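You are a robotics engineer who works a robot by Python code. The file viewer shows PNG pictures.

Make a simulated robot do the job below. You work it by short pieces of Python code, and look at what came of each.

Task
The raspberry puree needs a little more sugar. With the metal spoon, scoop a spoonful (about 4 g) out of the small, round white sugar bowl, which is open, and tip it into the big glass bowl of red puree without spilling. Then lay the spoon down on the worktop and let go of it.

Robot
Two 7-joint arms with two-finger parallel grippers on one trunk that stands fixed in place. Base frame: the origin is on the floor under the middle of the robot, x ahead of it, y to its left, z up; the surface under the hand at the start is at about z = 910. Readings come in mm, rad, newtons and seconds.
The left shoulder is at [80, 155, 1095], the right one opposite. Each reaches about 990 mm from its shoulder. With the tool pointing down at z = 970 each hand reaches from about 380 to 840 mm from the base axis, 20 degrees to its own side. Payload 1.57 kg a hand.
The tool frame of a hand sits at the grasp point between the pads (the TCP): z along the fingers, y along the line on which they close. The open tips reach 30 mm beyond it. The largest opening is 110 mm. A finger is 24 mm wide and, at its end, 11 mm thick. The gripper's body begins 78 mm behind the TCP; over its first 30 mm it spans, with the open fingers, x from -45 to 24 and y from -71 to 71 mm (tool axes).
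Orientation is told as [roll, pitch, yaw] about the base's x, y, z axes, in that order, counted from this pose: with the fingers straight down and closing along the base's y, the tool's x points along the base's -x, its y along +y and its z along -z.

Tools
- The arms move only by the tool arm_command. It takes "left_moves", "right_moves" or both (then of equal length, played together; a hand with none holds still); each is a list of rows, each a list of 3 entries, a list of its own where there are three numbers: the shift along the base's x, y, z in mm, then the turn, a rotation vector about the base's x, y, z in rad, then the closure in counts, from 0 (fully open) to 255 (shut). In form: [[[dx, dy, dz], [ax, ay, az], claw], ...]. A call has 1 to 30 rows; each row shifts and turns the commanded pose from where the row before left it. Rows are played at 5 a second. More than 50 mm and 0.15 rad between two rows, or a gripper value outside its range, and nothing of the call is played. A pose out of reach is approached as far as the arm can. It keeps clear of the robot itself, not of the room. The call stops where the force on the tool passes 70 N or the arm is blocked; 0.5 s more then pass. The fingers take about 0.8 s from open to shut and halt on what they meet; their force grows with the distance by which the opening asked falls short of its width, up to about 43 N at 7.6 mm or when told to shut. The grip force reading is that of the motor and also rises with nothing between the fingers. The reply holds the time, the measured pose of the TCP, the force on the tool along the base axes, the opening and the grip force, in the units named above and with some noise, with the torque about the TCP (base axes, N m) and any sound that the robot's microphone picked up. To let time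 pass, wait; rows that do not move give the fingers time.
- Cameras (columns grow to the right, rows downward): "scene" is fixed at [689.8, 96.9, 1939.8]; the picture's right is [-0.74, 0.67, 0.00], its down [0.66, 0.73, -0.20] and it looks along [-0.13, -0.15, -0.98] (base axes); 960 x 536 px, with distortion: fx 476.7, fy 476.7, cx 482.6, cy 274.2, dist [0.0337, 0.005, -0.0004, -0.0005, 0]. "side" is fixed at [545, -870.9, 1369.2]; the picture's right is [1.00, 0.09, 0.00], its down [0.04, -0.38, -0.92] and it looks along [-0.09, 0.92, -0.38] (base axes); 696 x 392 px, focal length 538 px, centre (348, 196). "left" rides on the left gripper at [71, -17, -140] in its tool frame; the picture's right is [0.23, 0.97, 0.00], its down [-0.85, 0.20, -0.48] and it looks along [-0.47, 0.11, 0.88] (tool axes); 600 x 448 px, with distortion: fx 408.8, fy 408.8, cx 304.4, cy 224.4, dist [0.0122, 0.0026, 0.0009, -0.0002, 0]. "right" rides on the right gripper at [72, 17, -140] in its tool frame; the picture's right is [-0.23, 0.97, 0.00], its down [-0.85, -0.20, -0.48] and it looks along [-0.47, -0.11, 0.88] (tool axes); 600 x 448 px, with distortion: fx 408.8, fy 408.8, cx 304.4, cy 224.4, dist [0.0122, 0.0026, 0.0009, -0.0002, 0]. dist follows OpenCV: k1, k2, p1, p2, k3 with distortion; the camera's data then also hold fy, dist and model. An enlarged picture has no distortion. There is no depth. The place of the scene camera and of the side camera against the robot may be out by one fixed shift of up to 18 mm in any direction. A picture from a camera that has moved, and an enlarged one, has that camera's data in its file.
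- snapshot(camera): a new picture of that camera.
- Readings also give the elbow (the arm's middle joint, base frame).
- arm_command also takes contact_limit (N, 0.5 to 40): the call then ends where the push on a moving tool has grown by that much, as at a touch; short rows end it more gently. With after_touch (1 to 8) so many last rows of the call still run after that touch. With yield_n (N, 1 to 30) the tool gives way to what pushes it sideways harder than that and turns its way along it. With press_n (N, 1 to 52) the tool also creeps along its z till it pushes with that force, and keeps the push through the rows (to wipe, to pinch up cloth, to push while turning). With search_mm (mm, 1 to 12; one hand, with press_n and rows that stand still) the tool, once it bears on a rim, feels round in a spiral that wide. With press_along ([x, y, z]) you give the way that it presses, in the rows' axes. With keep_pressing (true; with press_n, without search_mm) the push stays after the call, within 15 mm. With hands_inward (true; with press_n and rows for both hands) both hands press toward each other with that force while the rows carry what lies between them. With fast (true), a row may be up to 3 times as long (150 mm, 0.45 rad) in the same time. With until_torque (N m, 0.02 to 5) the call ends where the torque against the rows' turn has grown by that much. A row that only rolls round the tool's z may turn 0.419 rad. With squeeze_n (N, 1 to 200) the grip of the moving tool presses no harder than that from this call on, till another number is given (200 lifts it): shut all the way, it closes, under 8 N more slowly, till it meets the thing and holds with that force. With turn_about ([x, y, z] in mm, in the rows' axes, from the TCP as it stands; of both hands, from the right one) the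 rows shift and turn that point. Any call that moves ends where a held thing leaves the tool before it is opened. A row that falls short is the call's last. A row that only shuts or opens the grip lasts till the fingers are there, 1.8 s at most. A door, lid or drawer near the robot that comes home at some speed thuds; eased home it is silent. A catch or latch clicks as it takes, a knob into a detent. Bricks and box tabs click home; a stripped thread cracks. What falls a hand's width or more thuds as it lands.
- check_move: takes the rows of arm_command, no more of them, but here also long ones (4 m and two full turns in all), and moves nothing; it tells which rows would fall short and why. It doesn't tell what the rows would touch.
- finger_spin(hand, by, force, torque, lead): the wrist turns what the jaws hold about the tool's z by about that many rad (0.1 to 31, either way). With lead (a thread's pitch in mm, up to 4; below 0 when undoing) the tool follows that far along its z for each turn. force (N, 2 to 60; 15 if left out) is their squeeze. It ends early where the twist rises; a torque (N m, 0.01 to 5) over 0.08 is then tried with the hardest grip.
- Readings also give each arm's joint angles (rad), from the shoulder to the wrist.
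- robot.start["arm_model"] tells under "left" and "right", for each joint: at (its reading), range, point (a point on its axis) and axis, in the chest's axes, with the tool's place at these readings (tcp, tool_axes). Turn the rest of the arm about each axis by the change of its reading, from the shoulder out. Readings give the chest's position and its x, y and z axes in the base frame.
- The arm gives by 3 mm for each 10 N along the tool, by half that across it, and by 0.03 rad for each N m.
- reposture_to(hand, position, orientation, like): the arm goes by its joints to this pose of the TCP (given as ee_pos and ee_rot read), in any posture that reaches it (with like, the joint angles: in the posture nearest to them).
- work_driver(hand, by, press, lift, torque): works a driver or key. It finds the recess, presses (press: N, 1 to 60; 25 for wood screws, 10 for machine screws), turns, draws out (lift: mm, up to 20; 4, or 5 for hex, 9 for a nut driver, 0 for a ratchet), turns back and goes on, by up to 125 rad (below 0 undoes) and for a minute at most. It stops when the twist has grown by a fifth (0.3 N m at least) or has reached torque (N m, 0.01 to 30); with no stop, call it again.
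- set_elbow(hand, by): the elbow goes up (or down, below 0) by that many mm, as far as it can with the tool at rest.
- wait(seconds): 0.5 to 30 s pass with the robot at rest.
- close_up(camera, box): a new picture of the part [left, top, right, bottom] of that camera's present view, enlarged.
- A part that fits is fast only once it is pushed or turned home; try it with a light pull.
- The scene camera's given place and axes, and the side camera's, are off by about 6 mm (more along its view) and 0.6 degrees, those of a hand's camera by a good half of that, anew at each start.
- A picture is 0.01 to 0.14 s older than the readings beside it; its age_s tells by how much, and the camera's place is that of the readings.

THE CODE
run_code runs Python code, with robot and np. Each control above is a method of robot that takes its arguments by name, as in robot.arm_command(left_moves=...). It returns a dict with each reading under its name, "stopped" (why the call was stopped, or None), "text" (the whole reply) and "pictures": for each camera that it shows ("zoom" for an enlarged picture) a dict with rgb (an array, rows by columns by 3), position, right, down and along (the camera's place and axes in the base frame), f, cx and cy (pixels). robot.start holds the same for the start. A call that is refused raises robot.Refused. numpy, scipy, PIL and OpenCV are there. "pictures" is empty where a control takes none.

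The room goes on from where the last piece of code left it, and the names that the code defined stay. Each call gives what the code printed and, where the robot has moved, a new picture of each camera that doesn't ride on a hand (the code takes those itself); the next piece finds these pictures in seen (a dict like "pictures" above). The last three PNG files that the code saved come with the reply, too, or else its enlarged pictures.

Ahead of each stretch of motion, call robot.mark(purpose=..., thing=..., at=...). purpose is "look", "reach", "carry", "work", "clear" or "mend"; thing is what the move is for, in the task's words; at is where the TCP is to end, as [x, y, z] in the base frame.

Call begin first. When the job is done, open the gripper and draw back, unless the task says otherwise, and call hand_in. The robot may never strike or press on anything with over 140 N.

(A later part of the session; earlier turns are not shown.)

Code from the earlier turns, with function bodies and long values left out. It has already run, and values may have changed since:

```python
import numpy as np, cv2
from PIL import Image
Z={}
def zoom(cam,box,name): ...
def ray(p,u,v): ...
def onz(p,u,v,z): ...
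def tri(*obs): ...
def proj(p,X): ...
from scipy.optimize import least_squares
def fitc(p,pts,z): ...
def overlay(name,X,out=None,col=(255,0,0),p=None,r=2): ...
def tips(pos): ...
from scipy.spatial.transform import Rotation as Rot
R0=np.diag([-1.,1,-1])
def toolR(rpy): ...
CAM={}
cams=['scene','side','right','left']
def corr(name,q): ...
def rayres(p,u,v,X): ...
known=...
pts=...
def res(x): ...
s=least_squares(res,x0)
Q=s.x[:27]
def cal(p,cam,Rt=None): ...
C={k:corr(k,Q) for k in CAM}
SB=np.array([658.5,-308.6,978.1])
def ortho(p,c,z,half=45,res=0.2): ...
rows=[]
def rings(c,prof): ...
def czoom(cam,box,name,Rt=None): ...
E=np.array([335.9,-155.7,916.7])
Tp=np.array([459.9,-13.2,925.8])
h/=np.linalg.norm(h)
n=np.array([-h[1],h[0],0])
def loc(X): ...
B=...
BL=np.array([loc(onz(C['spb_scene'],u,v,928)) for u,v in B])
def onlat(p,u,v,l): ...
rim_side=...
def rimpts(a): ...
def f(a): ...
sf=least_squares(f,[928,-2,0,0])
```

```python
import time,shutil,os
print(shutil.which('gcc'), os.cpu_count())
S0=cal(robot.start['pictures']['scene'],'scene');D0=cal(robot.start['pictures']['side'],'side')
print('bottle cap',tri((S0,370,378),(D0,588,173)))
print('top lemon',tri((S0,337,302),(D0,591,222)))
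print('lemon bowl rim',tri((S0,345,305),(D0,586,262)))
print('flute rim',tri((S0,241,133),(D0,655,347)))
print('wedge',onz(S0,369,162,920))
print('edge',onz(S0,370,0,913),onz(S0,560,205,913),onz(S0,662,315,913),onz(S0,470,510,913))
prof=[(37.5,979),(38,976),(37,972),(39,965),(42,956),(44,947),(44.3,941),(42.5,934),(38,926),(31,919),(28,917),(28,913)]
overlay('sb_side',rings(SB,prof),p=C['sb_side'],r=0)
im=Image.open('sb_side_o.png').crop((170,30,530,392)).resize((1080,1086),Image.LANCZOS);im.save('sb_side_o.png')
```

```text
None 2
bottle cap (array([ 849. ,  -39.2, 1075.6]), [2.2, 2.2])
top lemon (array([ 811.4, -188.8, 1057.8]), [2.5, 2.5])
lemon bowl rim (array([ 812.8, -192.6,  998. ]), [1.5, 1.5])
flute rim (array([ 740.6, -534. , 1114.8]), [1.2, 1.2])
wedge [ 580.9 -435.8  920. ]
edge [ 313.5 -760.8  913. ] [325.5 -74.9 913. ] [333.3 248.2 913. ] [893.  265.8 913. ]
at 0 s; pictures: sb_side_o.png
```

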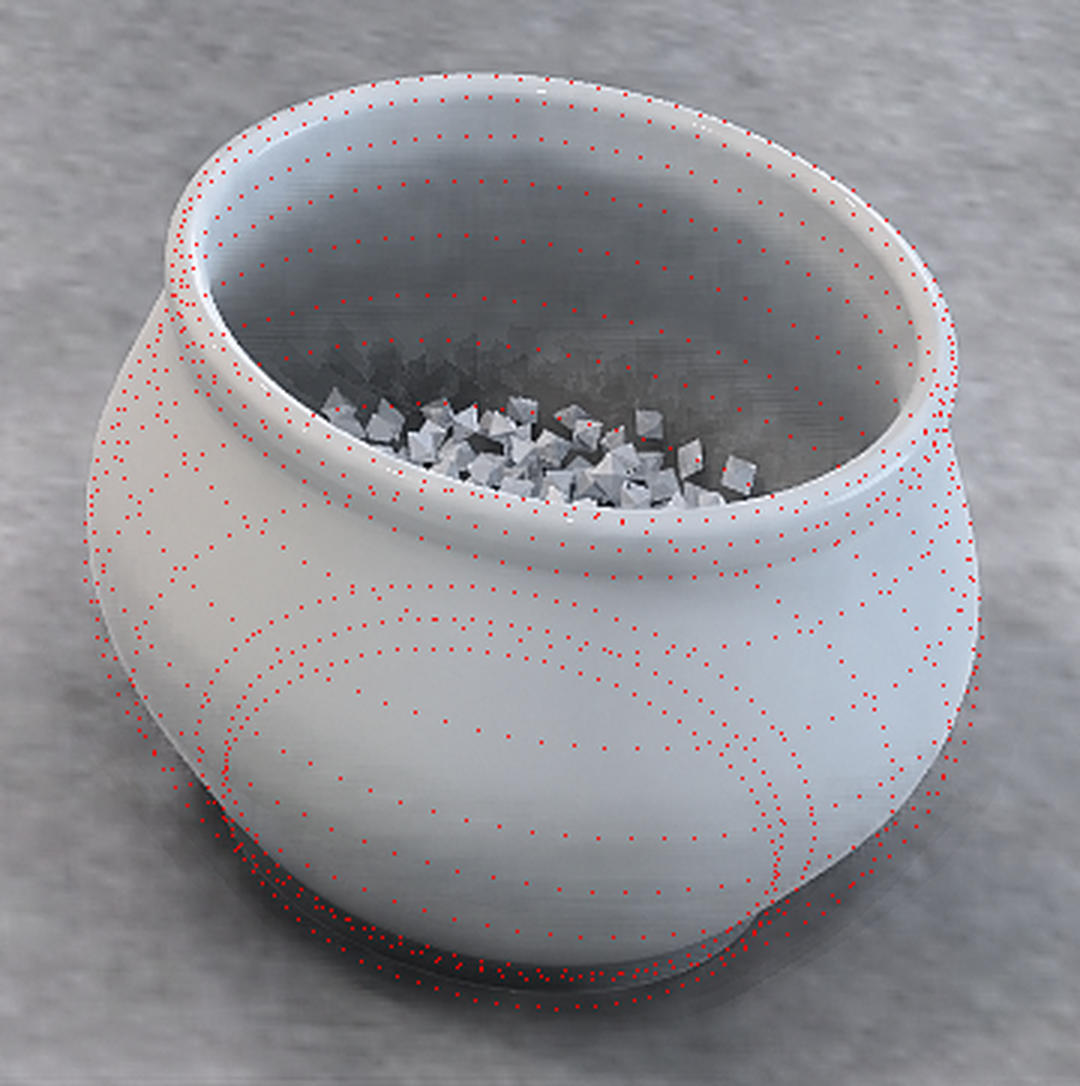

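```python
def Rz(d):return Rot.from_euler('z',d,degrees=True).as_matrix()
def Ry(d):return Rot.from_euler('y',d,degrees=True).as_matrix()
def Rx(d):return Rot.from_euler('x',d,degrees=True).as_matrix()
cur=dict(p=np.array(robot.start['right_ee_pos'],float),R=toolR(robot.start['right_ee_rot']))
def torows(poses,claw,start=None):
    p,R=start or (cur['p'],cur['R']);rows=[]
    cl=claw if hasattr(claw,'__len__') else [claw]*len(poses)
    for (p2,R2),c in zip(poses,cl):
        rows.append([(p2-p).tolist(),Rot.from_matrix(R2@R.T).as_rotvec().tolist(),int(round(c))]);p,R=p2,R2
    return rows
PSI=48.97;TZ=913.
def grasp_pose(al,sc=78,gap=0.8):
    R=Rz(PSI)@Ry(-al)@R0
    mid=E*[1,1,0]+sc*h;p=mid-30*R[:,2];p[2]=0
    p[2]=TZ+gap-min((R@np.array([x,0,30]))[2] for x in(-11.5,11.5))
    return p,R
for al in [0,5,10,15,20]:
    g=grasp_pose(al)
    r=robot.check_move(right_moves=torows([(g[0]+[0,0,50],g[1]),g],170))
    print(al,g[0],r['text'])
```

```text
0 [387.1 -96.9 943.8] every row is in reach
5 [385.4 -98.8 944.7] every row is in reach
10 [ 383.7 -100.8  945.3] every row is in reach
15 [ 382.  -102.7  945.8] right hand would fall short: row 2 (row 2: joint 4 at its end (1 is at the shoulder); short by 31.0 mm and 0.0 rad; no clear posture reaches the last pose from here; it does with the tool turned by [-0.192, 0.175, 0.0] rad about the base axes)
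20 [ 380.4 -104.6  945.9] right hand would fall short: row 1, 2 (row 1: joint 4 at its end (1 is at the shoulder); short by 11.0 mm and 0.035 rad; no clear posture reaches the last pose from here; it does with the tool turned by [-0.192, 0.175, 0.0] rad about the base axes)
at 0 s; pictures: scene, side
```

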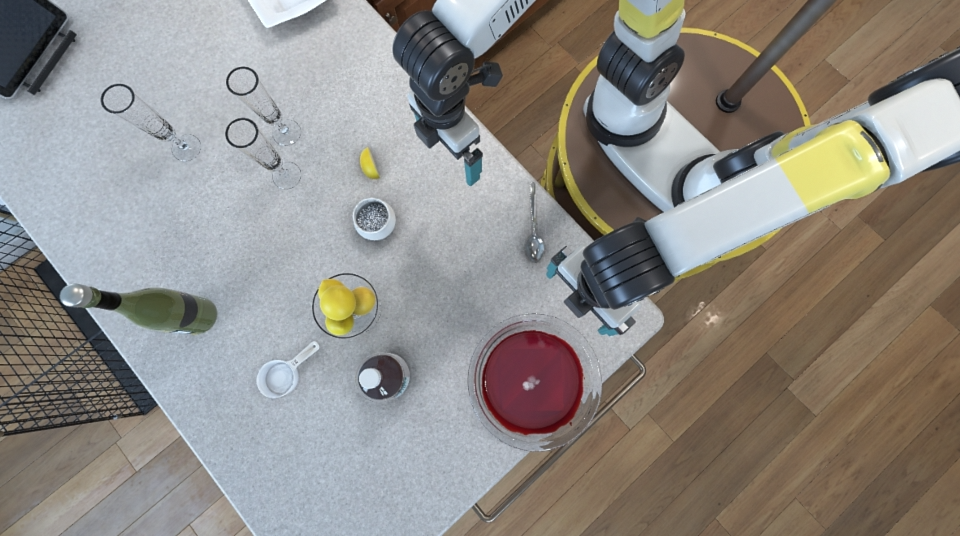

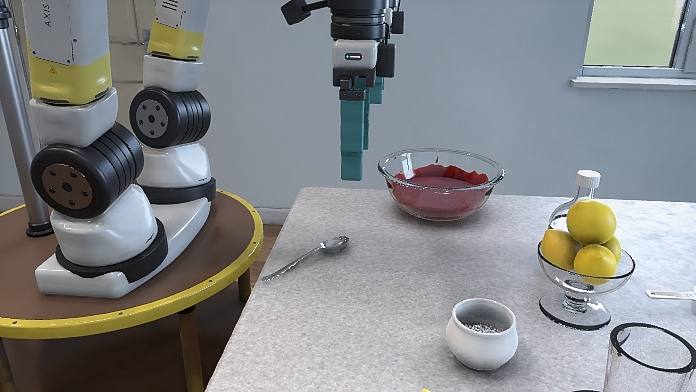

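```python
G=grasp_pose(7,76)
TIP0=np.array([459.9,-13.2,926.5]);Rs0=Rz(PSI)
REL=dict(R=Rs0.T@G[1],p=Rs0.T@(G[0]-TIP0));print(G[0],REL['p'])
def sp(tip,psi,th,ph=0):
    Rs=Rz(psi)@Ry(th)@Rx(ph);return np.array(tip,float)+Rs@REL['p'],Rs@REL['R']
def inpot(x,z,th,psi,y=0):
    return sp(np.r_[SB[:2],0]+Rz(psi)@[x,y,0]+[0,0,z],psi,th)
PB=np.array([632.4,160.6,1006.5])
base=[G,sp(TIP0+[60,-40,90],55,0)]
for psi in [49,60,70,80]:
    seq=base+[inpot(0,1010,65,psi),inpot(-8,922,68,psi),inpot(25,926,42,psi),inpot(28,990,0,psi)]
    print(psi,robot.check_move(right_moves=torows(seq,255))['text'].split('\n')[0])
base=base+[inpot(0,1010,65,70),inpot(28,1040,0,70),sp([PB[0]+5,PB[1]+15,1040],85,0)]
for psi,th,ph in [(85,30,80),(70,30,80),(60,30,80),(50,30,80),(50,45,80),(40,35,85),(85,30,-80),(100,30,-80),(110,40,-80),(90,70,0),(100,60,-40)]:
    P=sp([PB[0]+5,PB[1]+15,1010],psi,th,ph)
    print(psi,th,ph,P[0],P[0]-243*P[1][:,2],robot.check_move(right_moves=torows(base+[P],255))['text'].split('\n')[0])
```

```text
[ 383.4 -101.1  945. ] [-116.6   -0.    18.5]
49 every row is in reach
60 every row is in reach
70 every row is in reach
80 every row is in reach
85 30 80 [ 646.9   75.1 1071.1] [ 883.1   49.7 1122.1] right hand would fall short: row 6 (row 6: joint 6 at its end (1 is at the shoulder); short by 17.0 mm and 0.873 rad; no clear posture reaches the last pose from here)
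70 30 80 [ 620.5   76.  1071.1] [ 842.1   -9.6 1122.1] right hand would fall short: row 6 (row 6: joint 6 at its end (1 is at the shoulder); short by 11.0 mm and 0.838 rad; no clear posture reaches the last pose from here; it does with the tool turned by [0.0, -0.279, -0.454] rad about the base axes)
60 30 80 [ 603.5   80.5 1071.1] [ 806.8  -42.4 1122.1] right hand would fall short: row 6 (row 6: joint 6 at its end (1 is at the shoulder); short by 14.0 mm and 0.698 rad; no clear posture reaches the last pose from here; it does with the tool turned by [-0.017, -0.14, -0.227] rad about the base axes)
50 30 80 [ 587.5   87.8 1071.1] [ 766.4  -68.5 1122.1] every row is in reach
50 45 80 [ 599.8  102.5 1094.7] [ 787.4  -43.5 1145.2] right hand would fall short: row 6 (row 6: joint 6 at its end (1 is at the shoulder); short by 28.0 mm and 0.838 rad; another posture of the arm reaches the last pose)
40 35 85 [ 576.8  100.7 1078.2] [ 721.9  -91.2 1112.4] every row is in reach
85 30 -80 [ 610.6   78.2 1071.1] [ 373.6   94.2 1122.1] right hand would fall short: row 6 (row 6: the arm would meet the other arm; short by 24.0 mm and 1.326 rad; another posture of the arm reaches the last pose)
100 30 -80 [ 636.7   74.6 1071.1] [ 403.6   28.7 1122.1] right hand would fall short: row 6 (row 6: the arm would meet the other arm; short by 19.0 mm and 1.361 rad; another posture of the arm reaches the last pose)
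110 40 -80 [ 650.1   87.4 1087.4] [ 425.5   10.2 1138.5] right hand would fall short: row 6 (row 6: the arm would meet the other arm; short by 38.0 mm and 1.431 rad; no clear posture reaches the last pose from here; it does with the tool turned by [0.105, -0.175, 0.157] rad about the base axes)
90 70 0 [ 637.4  153.1 1125.8] [ 637.4  369.6 1236.2] right hand would fall short: row 6 (row 6: the arm would meet the other arm; short by 88.0 mm and 0.942 rad; no clear posture reaches the last pose from here; it does with the tool turned by [0.0, -0.244, 0.471] rad about the base axes)
100 60 -40 [ 633.7  128.2 1118. ] [ 455.8  244.3 1236. ] right hand would fall short: row 6 (row 6: the arm would meet the other arm; short by 80.0 mm and 1.204 rad; another posture of the arm reaches the last pose)
at 0 s; pictures: scene, side
```

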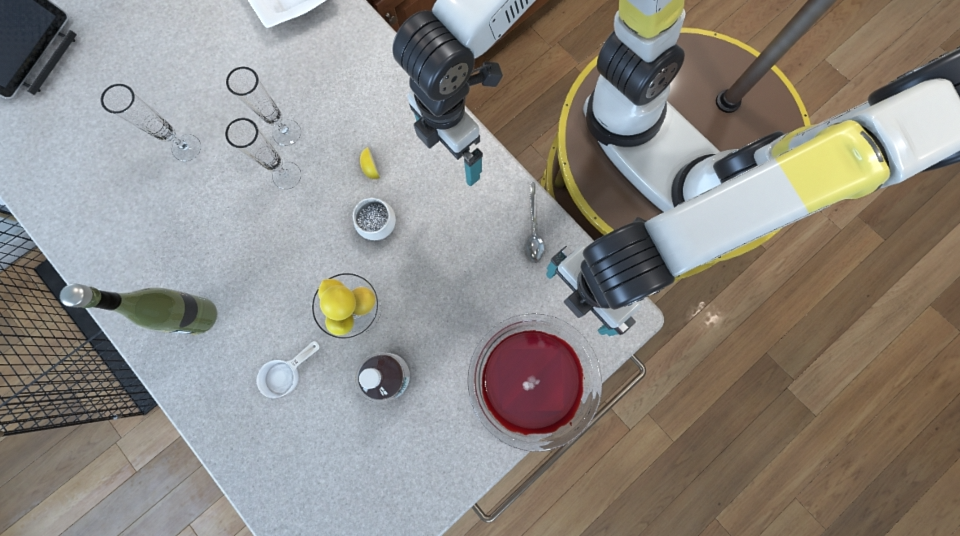

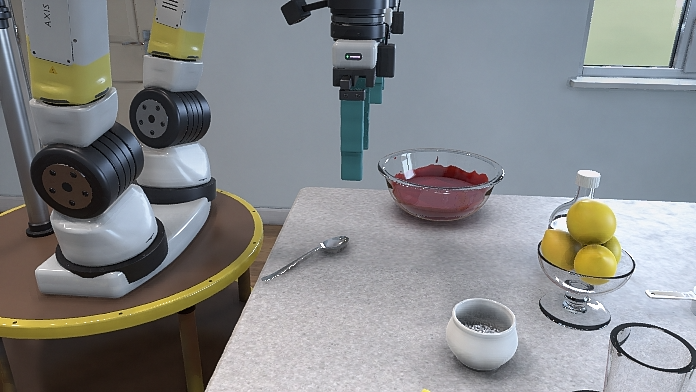

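```python
from scipy.spatial.transform import Slerp
def smooth(n): 
    t=np.arange(1,n+1)/n;return t*t*(3-2*t)
def line(a,b,n,ease=True,lift=None):
    sl=Slerp([0,1],Rot.from_matrix([a[1],b[1]]));T=smooth(n) if ease else np.arange(1,n+1)/n
    return [(a[0]+(b[0]-a[0])*t+(0 if lift is None else np.array(lift)*4*t*(1-t)),sl(t).as_matrix()) for t in T]
def show(r):
    print('stopped',r['stopped'],'t',r['time_s'],'pos',r['right_ee_pos'],'rot',list(r['right_ee_rot']),'F',r['right_wrist_force'],'T',list(r['right_wrist_torque']),'open',r['right_opening'],r['right_finger_force'],'q',list(r['right_joint angles']))
def go(poses,claw,**kw):
    global last
    r=robot.arm_command(right_moves=torows(poses,claw),**kw);last=r
    if r['stopped']: cur['p']=np.array(r['right_ee_pos'],float);cur['R']=toolR(r['right_ee_rot']);print(r['text'])
    else: cur['p'],cur['R']=poses[-1]
    show(r);return r
def here():return (cur['p'],cur['R'])
def hsnap(name):
    r=robot.snapshot(camera='right');p=r['pictures']['right'];Z[name]=p;C[name]=cal(p,'right',toolR(last['right_ee_rot']));Image.fromarray(p['rgb']).save(name+'.png');return C[name]
robot.mark(purpose='reach',thing='metal spoon',at=G[0].round().tolist())
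pre=(G[0]+[0,0,32],G[1])
go(line(here(),pre,11,lift=[0,0,25]),np.linspace(20,180,11))
p=hsnap('h1')
sprof=np.array([(0,916),(7,915),(20,914.5),(35,916),(50,918.3),(67,921.3),(85,924.8),(103,928.3),(116,930),(125,929.5)])
def spoon_pts():
    s_=np.arange(2,126,4.);w=np.interp(s_,[0,6,20,51,81,110,125],[3,6,6.2,5,3.85,2.9,3.6]);z=np.interp(s_,*sprof.T)
    L=[np.stack([s_-188.9,sg*w,z-926.5],1) for sg in(-1,1)]
    L.append(np.stack([BL[:,0]-188.9,BL[:,1],-1+2.2*((BL[:,0]-158)/30)**2],1));return np.vstack(L)
SPL=spoon_pts()
overlay('h1',TIP0+SPL@Rs0.T,p=p,r=1)
```

```text
stopped None t 3.4 pos [384.4, -102.6, 976.5] rot [0.005, -0.122, 0.853] F [-0.7, -0.2, -0.4] T [0.01, 0.03, -0.02] open 32.5 0.1 q [-0.063, 0.072, 0.115, 2.499, -0.176, 0.513, -0.531]
at 3 s; pictures: scene, side, h1.png, h1_o.png
```

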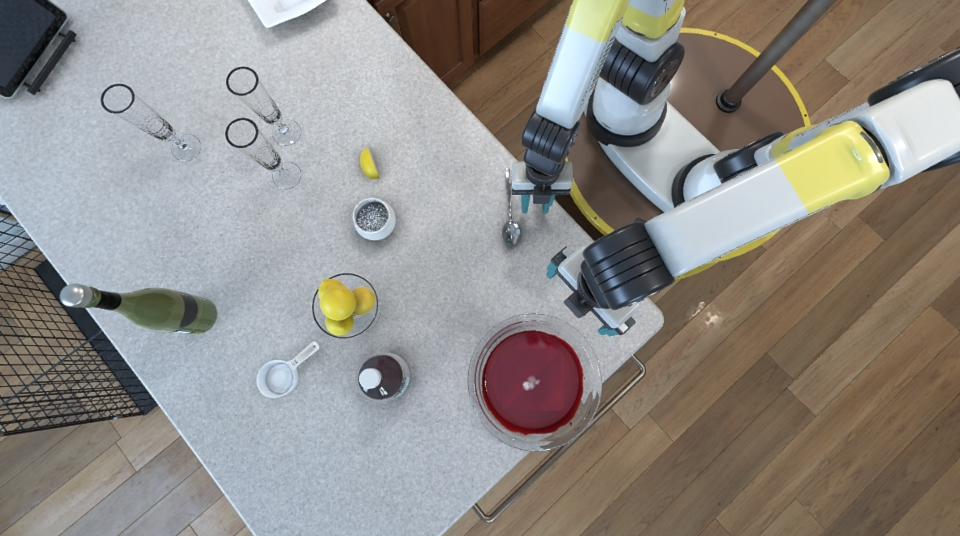

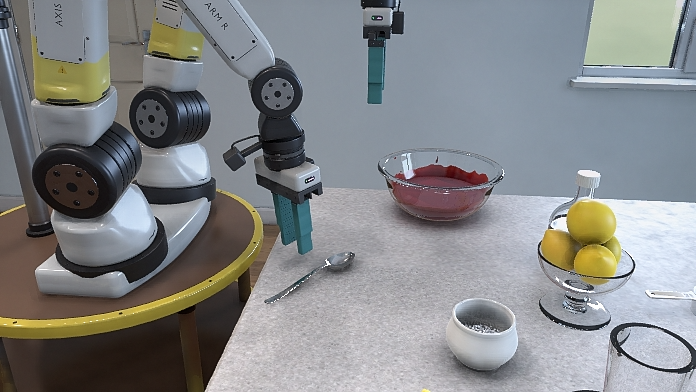

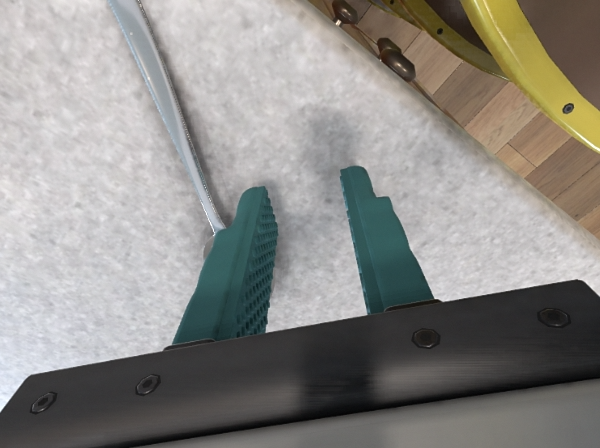

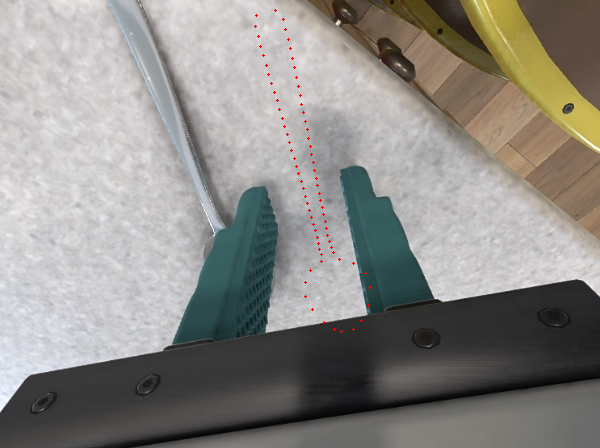

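```python
print(last['text'])
a=robot.start['pictures']['scene']['rgb'].astype(int);b=seen['scene']['rgb'].astype(int)
Image.fromarray(np.clip(np.abs(a-b)*4,0,255).astype(np.uint8)).save('diff.png')
czoom('scene',[460,155,570,260],'sp2_scene');czoom('side',[250,228,370,318],'sp2_side')
```

```text
time_s: 3.4
left_ee_pos: [502.4, 101.3, 1189.6]
left_ee_rot: [0.0, 0.003, 0.002]
left_wrist_force: [-1.0, -0.3, 0.3]
left_wrist_torque: [-0.01, 0.02, -0.04]
left_opening: 110.3
left_finger_force: 0.1
left_joint angles: [-0.253, 0.127, -0.005, 1.721, -0.159, 1.335, 0.286]
left_elbow: [166.0, 196.1, 1475.9]
right_ee_pos: [384.4, -102.6, 976.5]
right_ee_rot: [0.005, -0.122, 0.853]
right_wrist_force: [-0.7, -0.2, -0.4]
right_wrist_torque: [0.01, 0.03, -0.02]
right_opening: 32.5
right_finger_force: 0.1
right_joint angles: [-0.063, 0.072, 0.115, 2.499, -0.176, 0.513, -0.531]
right_elbow: [145.3, -207.5, 1482.1]
right joints allow a turn about the tool's z of: [3.491, -2.443]
chest position: [82.8, -0.1, 1094.3]
chest axes: [[1.0, 0.0, -0.0024], [0.0, 1.0, 0.0], [0.0024, 0.0, 1.0]]
at 3 s; pictures: diff.png, sp2_scene.png, sp2_side.png
```

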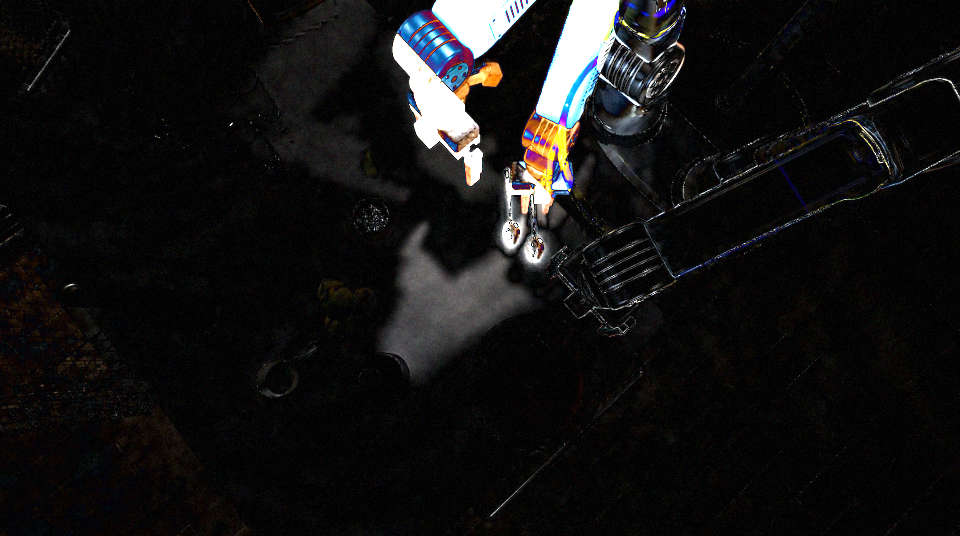

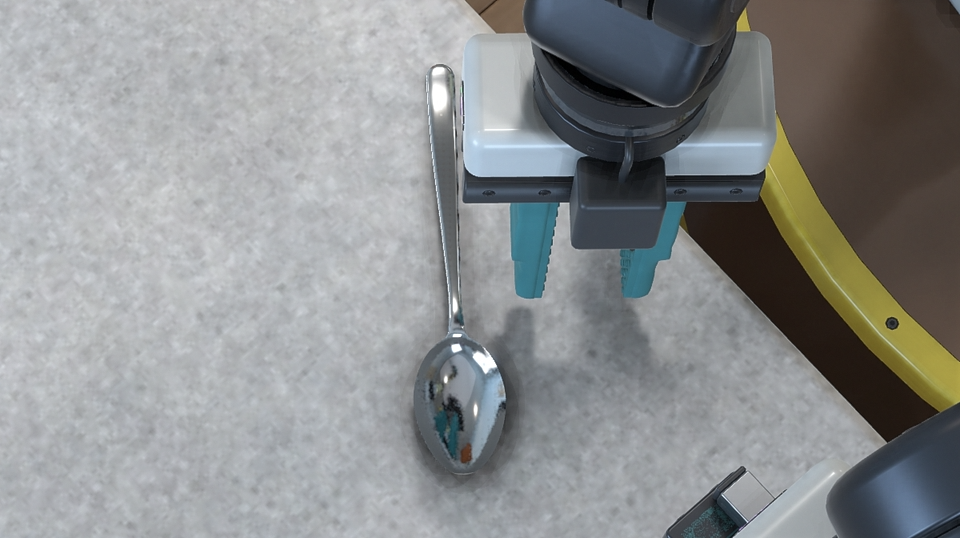

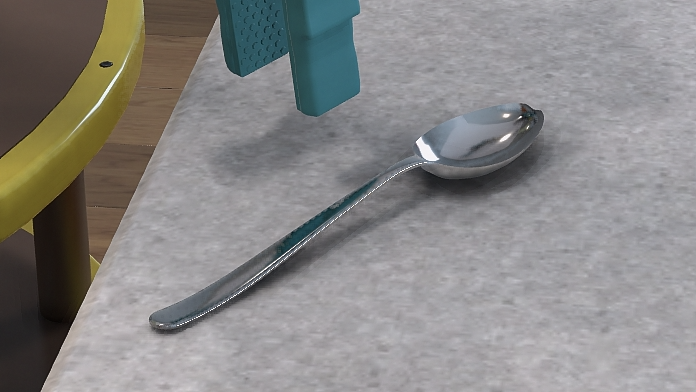

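```python
Rt=toolR(last['right_ee_rot']);pt=np.array(last['right_ee_pos'])
CAM['sp2_scene']=('scene',None);CAM['sp2_side']=('side',None);CAM['h1']=('right',Rt)
known+=[('sp2_scene',542,298,pt+Rt@[-11,-17,29.7],.8),('sp2_scene',623,298,pt+Rt@[-11,17,29.7],.8),
('sp2_side',299,111,pt+Rt@[11,-17,29.7],.8),('sp2_side',241,77,pt+Rt@[11,17,29.7],.8),
('h1',265,186,pt+Rt@[11.5,-17,30],.8),('h1',340,169,pt+Rt@[11.5,17,30],.8)]
pts.update({'end2':[('sp2_scene',440,65),('sp2_side',152,321)],'neck2':[('sp2_scene',456.5,332),('sp2_side',418,158),('h1',221,234)],'tip2':[('sp2_scene',462,473),('sp2_side',537,110)]})
x0=np.r_[s.x,350,-215,916,430,-120,930,475,-70,926]
s=least_squares(res,x0);Q=s.x[:27]
print(s.cost);print(Q[:24].reshape(4,6),Q[24:]);print(s.x[27:35].reshape(2,4));print(s.x[35:].reshape(-1,3))
C={k:corr(k,Q) for k in CAM}
for nme,u,v,X,_ in known:print(nme,rayres(C[nme],u,v,X))
E=s.x[-9:-6];Tp=s.x[-3:]
h=(Tp-E)*[1,1,0];print(np.linalg.norm(h));h/=np.linalg.norm(h);n=np.array([-h[1],h[0],0]);PSI=np.degrees(np.arctan2(h[1],h[0]));print(PSI)
TIP0=Tp+[0,0,0.7];Rs0=Rz(PSI)
for k in['h1','sp2_scene','sp2_side']:overlay(k,TIP0+SPL@Rs0.T,p=C[k],r=1)
```

```text
29.523211269335103
[[ -1.3  -4.3  -4.8  -3.5 -12.    4.3]
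 [  0.2   1.8   4.   -4.4 -11.2   0.2]
 [  5.1   0.2   1.9  -0.2   2.    0.6]
 [  3.2  -0.   -0.9  -0.5   0.1  -0.1]] [ -4.6 -10.1  -3.4]
[[ 659.4 -308.5  978.2   34.5]
 [ 633.5  160.3 1006.4  126.1]]
[[ 338.  -155.4  915.4]
 [ 420.6  -59.6  929.3]
 [ 462.   -13.2  925.2]
 [ 358.3 -217.5  916.3]
 [ 437.5 -118.8  928.8]
 [ 477.5  -72.5  926. ]]
f_side [-0.4  0.2  0.7]
f_side [-1.1 -0.1  0. ]
f_side [-0.1  0.1  0.2]
f_scene [ 1.2 -1.   0. ]
f_scene [-0.5 -0.7  0.3]
fl_scene [-0.3  0.6  0. ]
fl_scene [-0.9 -0.3  0.2]
fr1 [0.5 0.3 0.1]
fr1 [-0.1  0.5 -0.3]
fr2 [-0.   0.7  0.1]
left0 [-0.4 -0.7 -0. ]
left0 [-0.5  0.5  0. ]
sp2_scene [ 0.6 -0.2 -0.1]
sp2_scene [ 0.2 -0.5  0. ]
sp2_side [-0.1 -0.  -0. ]
sp2_side [ 0.8 -0.2 -0.7]
h1 [ 0.3 -0.7 -0.1]
h1 [ 0.4 -0.5 -0.1]
187.69073663647328
50.57394171045848
at 3 s; pictures: h1_o.png, sp2_scene_o.png, sp2_side_o.png
```

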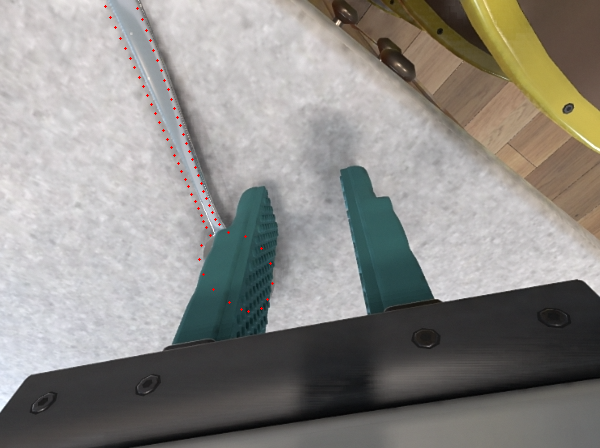

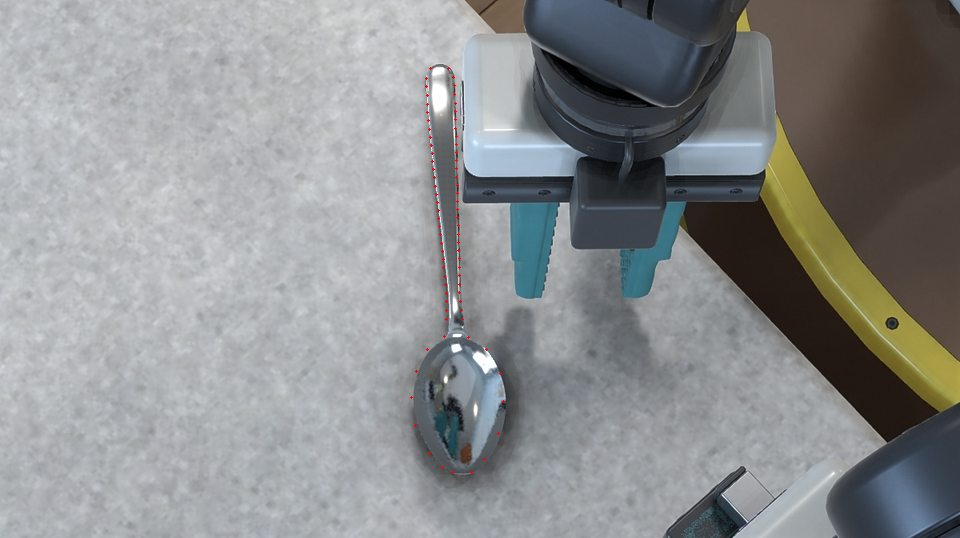

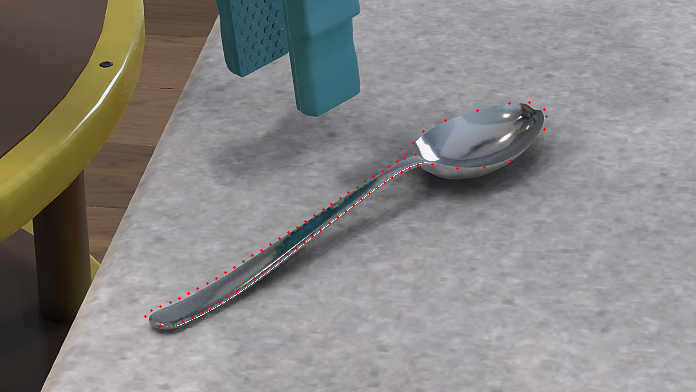

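```python
from scipy.interpolate import PchipInterpolator,CubicSpline
TZ=912.
G=grasp_pose(9,75,1.2);print(G[0])
print(robot.check_move(right_moves=torows([G],180))['text'].split('\n')[0])
a=here();sl=Slerp([0,1],Rot.from_matrix([a[1],G[1]]))
fx=[.1,.35,.66,.88,.98,1,1,1];fz=[0,0,.04,.15,.38,.68,.9,1]
P=[(np.r_[a[0][:2]+(G[0]-a[0])[:2]*u,a[0][2]+(G[0]-a[0])[2]*w],sl(u).as_matrix()) for u,w in zip(fx,fz)]
robot.mark(purpose='reach',thing='metal spoon',at=G[0].round().tolist())
go(P,180)
p=hsnap('h2');overlay('h2',TIP0+SPL@Rs0.T,'h2',p=p,r=1)
czoom('side',[250,228,370,318],'sp3_side');czoom('scene',[460,155,570,260],'sp3_scene')
```

```text
[ 402.9 -163.2  944.6]
every row is in reach
stopped None t 5.2 pos [403.5, -163.3, 944.7] rot [0.006, -0.16, 0.887] F [-0.1, 0.2, -0.8] T [0.03, -0.01, -0.02] open 32.5 0.1 q [0.112, 0.152, 0.033, 2.489, -0.073, 0.4, -0.908]
at 5 s; pictures: scene, side, h2.png, sp3_side.png, sp3_scene.png
```

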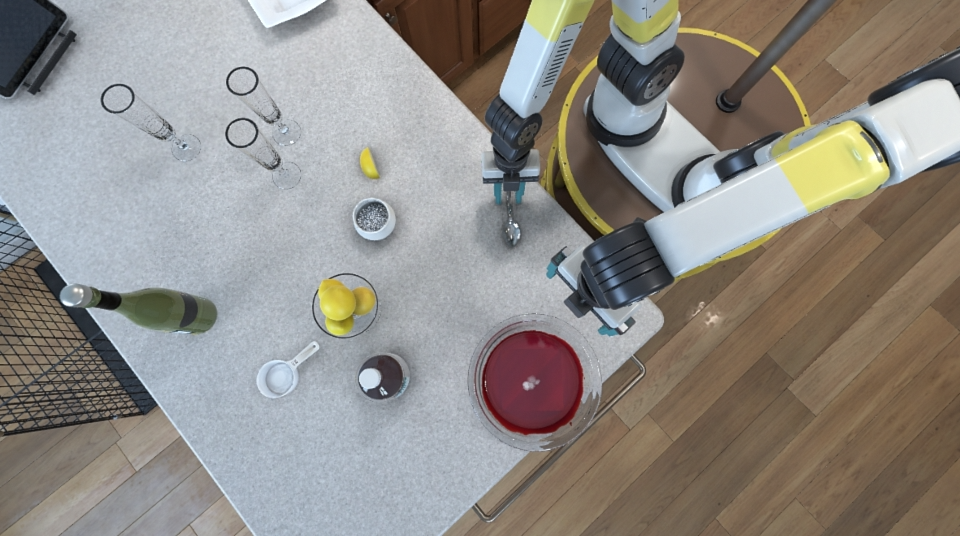

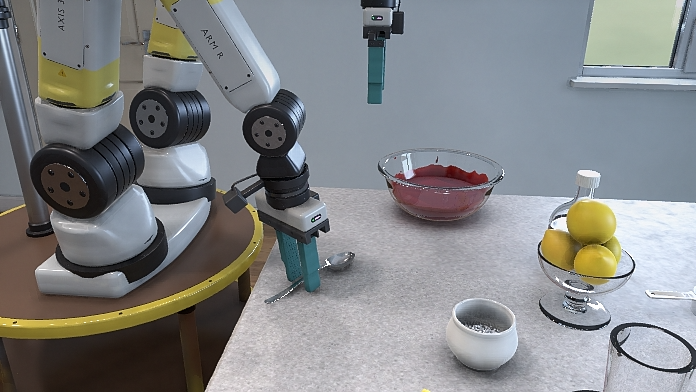

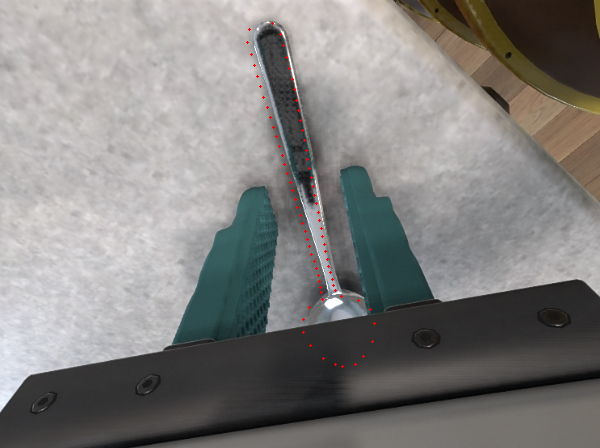

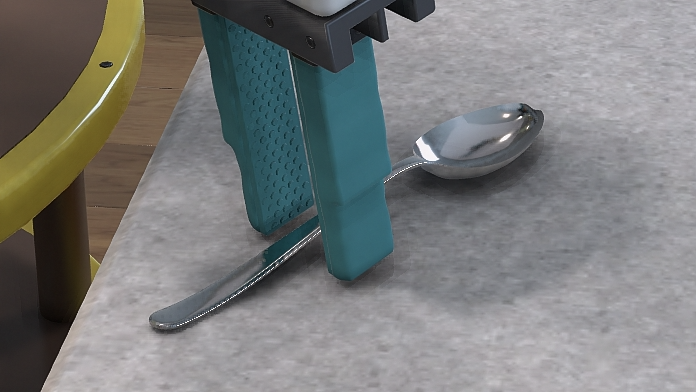

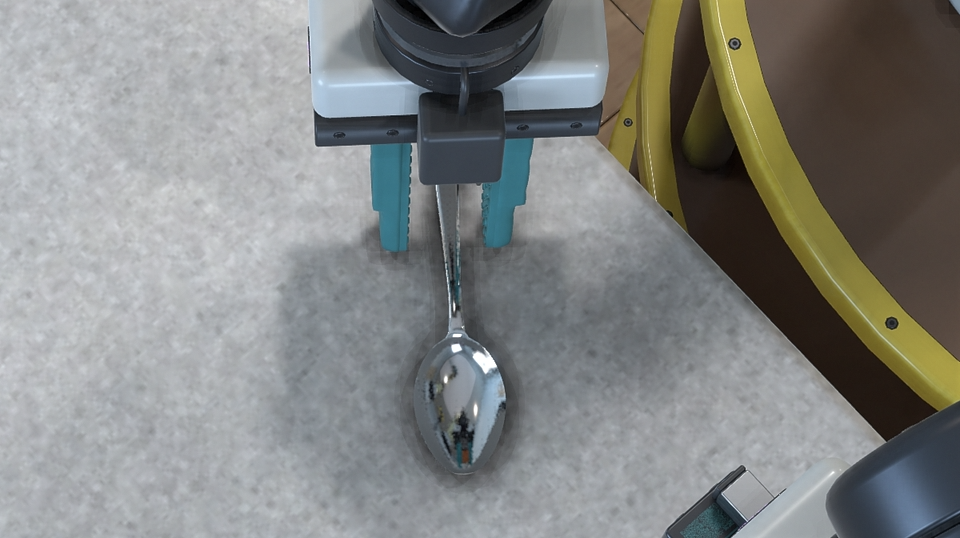

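```python
go([here()]*4,[210,232,255,255])
p=hsnap('h3');Rt=toolR(last['right_ee_rot'])
czoom('side',[250,228,370,318],'sp4_side');czoom('scene',[460,155,570,260],'sp4_scene')
```

```text
stopped None t 7.0 pos [403.8, -163.0, 945.0] rot [-0.002, -0.157, 0.886] F [0.4, -0.4, -0.4] T [-0.01, 0.01, 0.03] open 7.8 38.5 q [0.103, 0.15, 0.028, 2.491, -0.089, 0.396, -0.89]
at 7 s; pictures: scene, side, h3.png, sp4_side.png, sp4_scene.png
```

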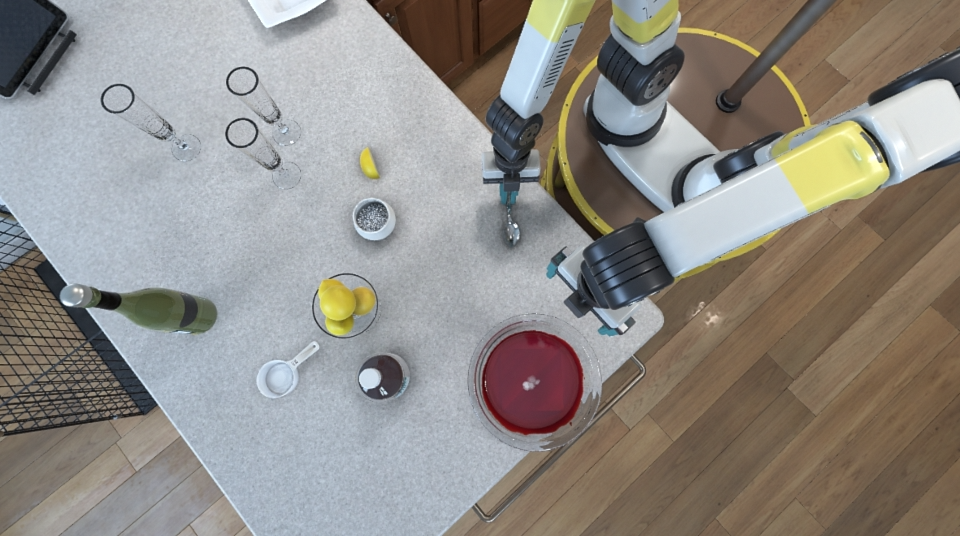

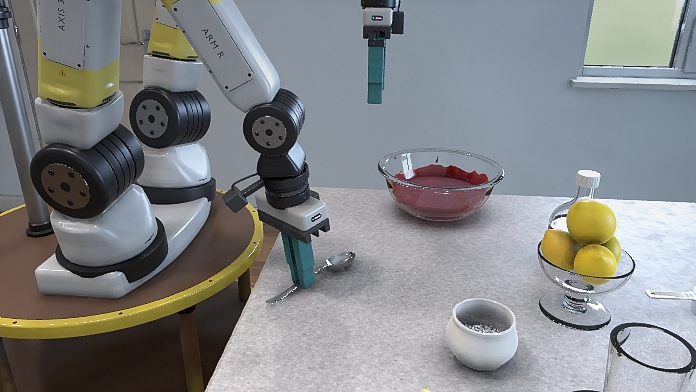

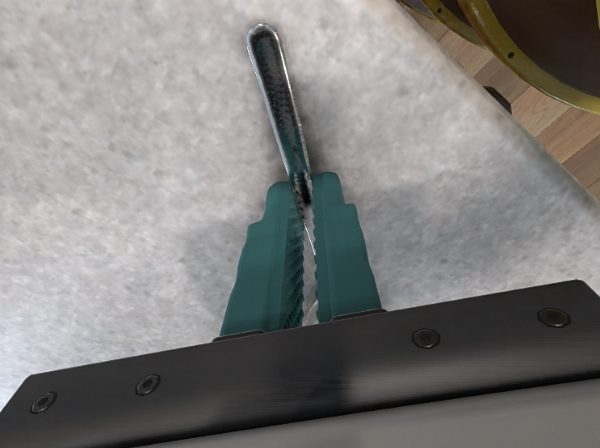

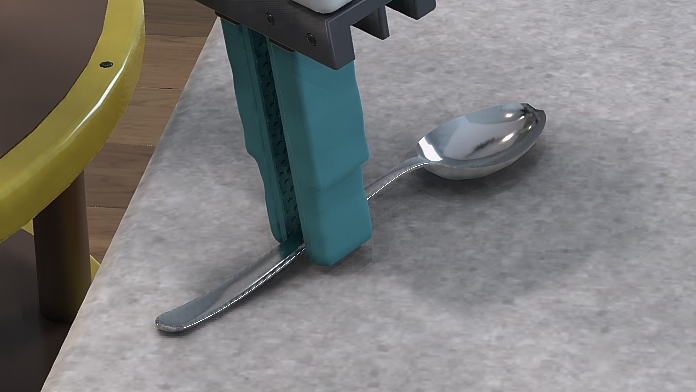

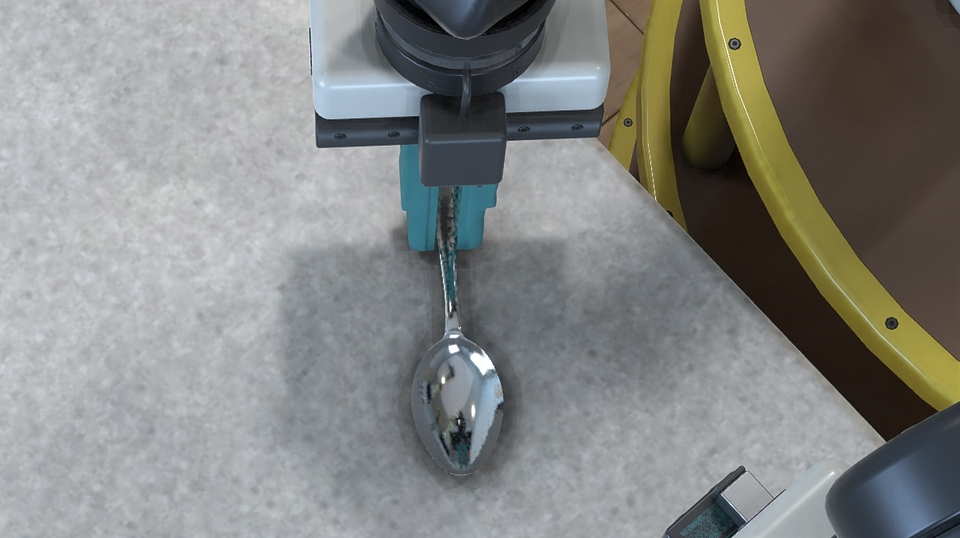

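```python
open('model.py','w').write('''
import numpy as np
from scipy.spatial import cKDTree
from scipy.interpolate import PchipInterpolator as PC
wa=PC([0,.5,3,9.6,17,22,31,35,44,50,54,58,60],[0,4,7.8,13,16.6,18.3,19.5,19.6,18.2,15.5,12.8,8,2.9])
def bowl_pts(D=12,st=0.5):
    a=np.r_[np.linspace(0,1,12),np.arange(1.3,60,.3)];o=np.vstack([np.stack([-a,wa(a)],1),np.stack([-a,-wa(a)],1)])
    c=np.array([-34.,0]);L=[]
    for r in np.linspace(0.01,1,70):
        k=max(1,int(1/max(r,.1)));q=c+(o[::k]-c)*r
        zr=-1+2.2*((q[:,0]+30)/30)**2
        L.append(np.c_[q,zr-D*(1-r**2.3)])
    return np.vstack(L)
def handle_pts():
    s=np.arange(60,129.5,.5);z=np.interp(s,[50,67,85,103,116,125,129],[918.3,921.3,924.8,928.3,930,929.5,928.4])-926.5-1
    w=np.interp(s,[51,81,110,125,129],[5,3.85,2.9,3.6,4.5])
    return np.vstack([np.stack([s-188.9,f*w,z],1) for f in np.linspace(-1,1,9)])
# pot inner wall (r,z)
pin=np.array([(0,918.5),(20,918.8),(24,920.5),(31,926),(37,934),(40,940),(41,946),(39,956),(36,965),(34.3,972),(34.2,977),(35,979.3),(36.5,979.8),(38,978),(38,975)])
def dens(P,st=.2):
    d=np.r_[0,np.cumsum(np.linalg.norm(np.diff(P,axis=0),axis=1))];t=np.arange(0,d[-1],st)
    return np.stack([np.interp(t,d,P[:,0]),np.interp(t,d,P[:,1])],1)
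PIN=dens(pin);TIN=cKDTree(PIN);tg=np.gradient(PIN,axis=0);NIN=np.stack([-tg[:,1],tg[:,0]],1);NIN/=np.linalg.norm(NIN,axis=1)[:,None]
def potd(X):
    q=np.stack([np.hypot(X[:,0],X[:,1]),X[:,2]],1);d,i=TIN.query(q);return d*np.sign(((q-PIN[i])*NIN[i]).sum(1))
def Ry(d):
    c,s=np.cos(np.radians(d)),np.sin(np.radians(d));return np.array([[c,0,s],[0,1,0],[-s,0,c]])
SP=np.vstack([bowl_pts()[::7],handle_pts()[::2]])
def clear(x,z,th):
    X=SP@Ry(th).T+[x,0,z];d=potd(X)-1
    back=SP[:,0]<-25
    return d[back].min(),d[~back].min()
def thmin(x,z,c=2.):
    for th in np.arange(80,-5,-.5):
        if th<75 and clear(x,z,th)[0]<c and clear(x,z,th+.5)[0]>=c: return th+.5
    return None
''')
import importlib,sys;sys.path.insert(0,'.');import model;importlib.reload(model)
for x,z in [(-12,924),(-8,923),(0,922),(8,922),(16,922.5),(22,924),(27,927.5),(31,932),(34,937),(35.5,943),(35,950),(33,958),(31,966),(30,974),(30,982),(30,990)]:
    t=model.thmin(x,z);print(x,z,t,None if t is None else np.round(model.clear(x,z,t),1))
```

```text
-12 924 None None
-8 923 71.0 [2.3 4. ]
0 922 59.5 [2.1 3.3]
8 922 54.0 [2.4 3.3]
16 922.5 49.0 [2.2 3.7]
22 924 45.5 [2.4 3.3]
27 927.5 41.5 [2.7 3.1]
31 932 37.0 [2.3 2.8]
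34 937 33.0 [2.5 3.1]
35.5 943 28.5 [2.3 3.7]
35 950 23.5 [2.  3.6]
33 958 18.0 [2.1 3.5]
31 966 12.5 [2.4 3.3]
30 974 6.0 [2.3 3.3]
30 982 -1.0 [2.2 5.5]
30 990 None None
at 7 s; pictures: none, as the robot has not moved
```

```python
open('dem.py','w').write('''
import numpy as np,sys,pickle
from scipy.spatial import cKDTree
from scipy.interpolate import PchipInterpolator as PC
from model import *
R=2.0;g=9810.;k=1.2e6;dt=3e-4;cn=700.
SPD=np.vstack([bowl_pts(),handle_pts()]);TS=cKDTree(SPD)
gs=.5;lo=np.array([-75,-25,-19.]);sh=(165,101,55)
GG=np.stack(np.meshgrid(*[lo[i]+gs*np.arange(sh[i]) for i in range(3)],indexing='ij'),-1).reshape(-1,3)
dd,ii=TS.query(GG);VV=((GG-SPD[ii])/np.maximum(dd,1e-6)[:,None]).reshape(*sh,3);DD=dd.reshape(sh)
g2=.25;G2=np.stack(np.meshgrid(g2*np.arange(200),910+g2*np.arange(360),indexing='ij'),-1).reshape(-1,2)
d2,i2=TIN.query(G2);D2=((G2-PIN[i2])*NIN[i2]).sum(1).reshape(200,360);N2=NIN[i2].reshape(200,360,2)
def contact(ov,n,vr,xi,mu):
    vn=(vr*n).sum(1);fn=np.maximum(k*ov-cn*vn,0)*(ov>0);vt=vr-vn[:,None]*n
    xi=xi+vt*dt;xi-=(xi*n).sum(1)[:,None]*n
    ft=-.5*k*xi-200*vt;m=np.sqrt((ft*ft).sum(1))+1e-9;s=np.minimum(1,mu*fn/m);ft*=s[:,None];xi=np.where((s<1)[:,None],-ft/(.5*k),xi)
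    return fn[:,None]*n+ft,xi
def run(X,rad,T,mu,path=None):
    N=len(X);V=np.zeros_like(X);keys=np.zeros(0,int);xi=np.zeros((0,3));xw=np.zeros((N,3));xs=np.zeros((N,3));X0=X+9;Fs=[]
    for it in range(int(T/dt)):
        if it%4==0 and np.abs(X-X0).max()>.3:
            pr=cKDTree(X).query_pairs(2*R*1.08+.6,output_type='ndarray');nk=pr[:,0]*N+pr[:,1];o=np.argsort(nk);pr=pr[o];nk=nk[o]
            nx=np.zeros((len(nk),3))
            if len(keys):
                j=np.minimum(np.searchsorted(keys,nk),len(keys)-1);m=keys[j]==nk;nx[m]=xi[j[m]]
            keys,xi=nk,nx;I,J=pr.T;X0=X.copy();rs=rad[I]+rad[J]
        d=X[I]-X[J];L=np.sqrt((d*d).sum(1));ov=rs-L;c=np.flatnonzero(ov>0);Ic,Jc=I[c],J[c]
        f,x2=contact(ov[c],d[c]/L[c,None],V[Ic]-V[Jc],xi[c],mu);xi[:]=0;xi[c]=x2
        A=np.stack([np.bincount(Ic,f[:,a],N)-np.bincount(Jc,f[:,a],N) for a in range(3)],1).astype(float);A[:,2]-=g
        r=np.hypot(X[:,0],X[:,1])+1e-6;a=np.clip((r/g2+.5).astype(int),0,199);b=np.clip(((X[:,2]-910)/g2+.5).astype(int),0,359)
        n2=N2[a,b];ds=D2[a,b]+n2[:,0]*(r-a*g2)+n2[:,1]*(X[:,2]-910-b*g2);c=np.flatnonzero((ds<rad)&(X[:,2]<980)&(r<45))
        n=np.stack([n2[c,0]*X[c,0]/r[c],n2[c,0]*X[c,1]/r[c],n2[c,1]],1);f,x2=contact(rad[c]-ds[c],n,V[c],xw[c],.4);xw[:]=0;xw[c]=x2;A[c]+=f
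        if path is not None:
            q=path(it*dt);q2=path(it*dt+dt);M=Ry(q[2]);o=np.array([q[0],0,q[1]]);Y=(X-o)@M;ix=np.round((Y-lo)/gs).astype(int)
            c=np.flatnonzero(((ix>=0)&(ix<sh)).all(1));t=tuple(ix[c].T);nn=VV[t];ds=DD[t]+((Y[c]-lo-ix[c]*gs)*nn).sum(1)-.8
            m=ds<rad[c];c=c[m];vs=(Y[c]@Ry(q2[2]).T+[q2[0],0,q2[1]]-X[c])/dt
            f,x2=contact(rad[c]-ds[m],nn[m]@M.T,V[c]-vs,xs[c],.35);xs[:]=0;xs[c]=x2;A[c]+=f
            if it%20==0:Fs.append(np.r_[it*dt,-f.sum(0)*5e-8])
        V+=A*dt;np.clip(V,-600,600,out=V);X=X+V*dt
    return X,np.array(Fs)
def init(level=937.5):
    rng=np.random.default_rng(0);gx=np.arange(-42,42,4.5);P=np.stack(np.meshgrid(gx,gx,np.arange(921.5,956,4.5),indexing='ij'),-1).reshape(-1,3)
    P[:,:2]+=np.sin(P[:,2:3]*[7.3,3.1])*2;P+=rng.uniform(-.1,.1,P.shape);P=P[potd(P)>2.2];rad=R*rng.uniform(.92,1.08,len(P))
    X,_=run(P,rad,.5,.2);m=X[:,2]<level+.5;X,_=run(X[m],rad[m],.2,.2);return X,rad[m]
def mk(W):
    W=np.array(W,float);t=np.arange(0,W[-1,0]+.5,dt/1);tab=PC(W[:,0],W[:,1:])(np.minimum(t,W[-1,0]));return lambda s:tab[min(int(s/dt+.5),len(tab)-1)]
def job(a):
    name,W,mu=a;X,rad=pickle.load(open('init.pk','rb'));X,F=run(X,rad,W[-1][0]+.3,mu,mk(W))
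    pickle.dump((X,F),open('r_%s_%g.pk'%(name,mu),'wb'));n=(X[:,2]>962).sum()
    Fm=np.abs(np.array([np.convolve(F[:,i],np.ones(10)/10,'same') for i in(1,3)])).max(1)
    print(name,mu,'grains',n,'bulk ml',round(n*33.5/.58/1000,1),'Fmax',Fm.round(2),flush=True)
if __name__=='__main__':
    import os,multiprocessing as mp
    if not os.path.exists('init.pk'):
        X,rad=init();pickle.dump((X,rad),open('init.pk','wb'));print(len(X),X[:,2].max(),flush=True)
    mp.Pool(2).map(job,pickle.load(open('jobs.pk','rb')),1)
''')
import pickle,subprocess
endA=[(2.0,27,927.5,42),(2.3,31,932,37.5),(2.6,34,937,33.5),(2.9,35.5,943,29),(3.2,35,950,24),(3.7,31,966,13),(4.2,30,984,0)]
A=[(0,-12,945,72),(0.7,-5,923,66),(1.1,6,922,56),(1.6,20,923.5,47)]+endA
Bp=[(0,-6,945,66),(0.7,2,925,59),(1.1,11,925,51),(1.6,21,927,45),(2.0,26,930,40.5),(2.3,29.5,934,36.5),(2.6,32,939,32.5),(2.9,33,944,29),(3.2,33,950,25),(3.7,31,966,14),(4.2,30,984,0)]
pickle.dump([(nm,W,mu) for nm,W in(('A',A),('B',Bp)) for mu in(.15,.45)],open('jobs.pk','wb'))
env=dict(os.environ,OMP_NUM_THREADS='1',OPENBLAS_NUM_THREADS='1')
pr=subprocess.Popen([sys.executable,'dem.py'],stdout=open('dem.log','w'),stderr=subprocess.STDOUT,env=env)
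for i in range(50):
    if pr.poll() is not None:break
    time.sleep(1)
print(open('dem.log').read())
```

```text
1127 938.0460413836697
at 7 s; pictures: none, as the robot has not moved
```

```python
def waitp(n=55):
    for i in range(n):
        if pr.poll() is not None:break
        time.sleep(1)
    print(pr.poll(),open('dem.log').read())
waitp(100)
```

```text
0 1127 938.0460413836697
A 0.15 grains 129 bulk ml 7.5 Fmax [0.17 0.61]
A 0.45 grains 230 bulk ml 13.3 Fmax [0.28 1.54]
B 0.45 grains 130 bulk ml 7.5 Fmax [0.24 1.64]
B 0.15 grains 76 bulk ml 4.4 Fmax [0.12 0.49]
at 7 s; pictures: none, as the robot has not moved
```

```python
SB=s.x[27:30].copy();PB=s.x[31:34].copy()
from scipy.ndimage import gaussian_filter as gf
def hp(im):
    a=im.astype(float).mean(2);a=gf(a,3)-gf(a,18);return a/np.sqrt(gf(a*a,25)+4)
g=np.arange(-45,45,.2);XX,YY=np.meshgrid(g,-g)
for cx,cy in [(5,-8),(18,-15),(18,3),(0,-24),(12,10)]:
    m=np.hypot(XX-cx,YY-cy)<11;best=[]
    for z in np.arange(928,950,1.):
        a=hp(ortho(C['sb_scene'],SB,z));b=hp(ortho(C['sb_right'],SB,z))
        best.append(max((np.corrcoef(a[m],np.roll(b,(d,d),(0,1))[m]*1)[0,1] if False else np.corrcoef(a[m],np.roll(b,(d,-d),(0,1))[m])[0,1],d,z) for d in range(-6,7,2)))
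    print(cx,cy,[(round(c,2),d,float(z)) for c,d,z in sorted(best)[::-1][:3]])
X,rad=pickle.load(open('init.pk','rb'))
def render(p,X,r=2.1,out=None,bg=None):
    im=np.full_like(p['rgb'],40) if bg is None else bg.copy();dep=(X-p['position'])@p['along'];uv=proj(p,X);rng=np.random.default_rng(1)
    V=np.vstack([np.eye(3),-np.eye(3)])*r;zr=(X[:,2]-X[:,2].max()+14)/14
    for i in np.argsort(-dep):
        W=X[i]+V@Rot.random(random_state=i).as_matrix().T;q=proj(p,W);c=int(np.clip(90+130*zr[i],60,230)+rng.uniform(-25,25))
        hull=cv2.convexHull((q*8).astype(np.int32));cv2.fillConvexPoly(im,hull,(c,c,c),cv2.LINE_AA,3);cv2.polylines(im,[hull],True,(50,50,50),1,cv2.LINE_AA,3)
    return im
p=C['sb_right'];im=render(p,X+[SB[0],SB[1],0])
Image.fromarray(np.hstack([p['rgb'][120:340,130:440],im[120:340,130:440]])).resize((1550,550),Image.LANCZOS).save('cmp.png')
```

```text
5 -8 [(np.float64(0.28), 6, 933.0), (np.float64(0.27), -2, 929.0), (np.float64(0.27), 0, 928.0)]
18 -15 [(np.float64(0.22), 6, 939.0), (np.float64(0.22), 0, 928.0), (np.float64(0.21), -2, 929.0)]
18 3 [(np.float64(0.26), 6, 946.0), (np.float64(0.23), 6, 945.0), (np.float64(0.22), 4, 947.0)]
0 -24 [(np.float64(0.37), 2, 947.0), (np.float64(0.34), 0, 948.0), (np.float64(0.34), 4, 946.0)]
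12 10 [(np.float64(0.3), 6, 939.0), (np.float64(0.24), 6, 940.0), (np.float64(0.2), 6, 938.0)]
at 7 s; pictures: cmp.png
```

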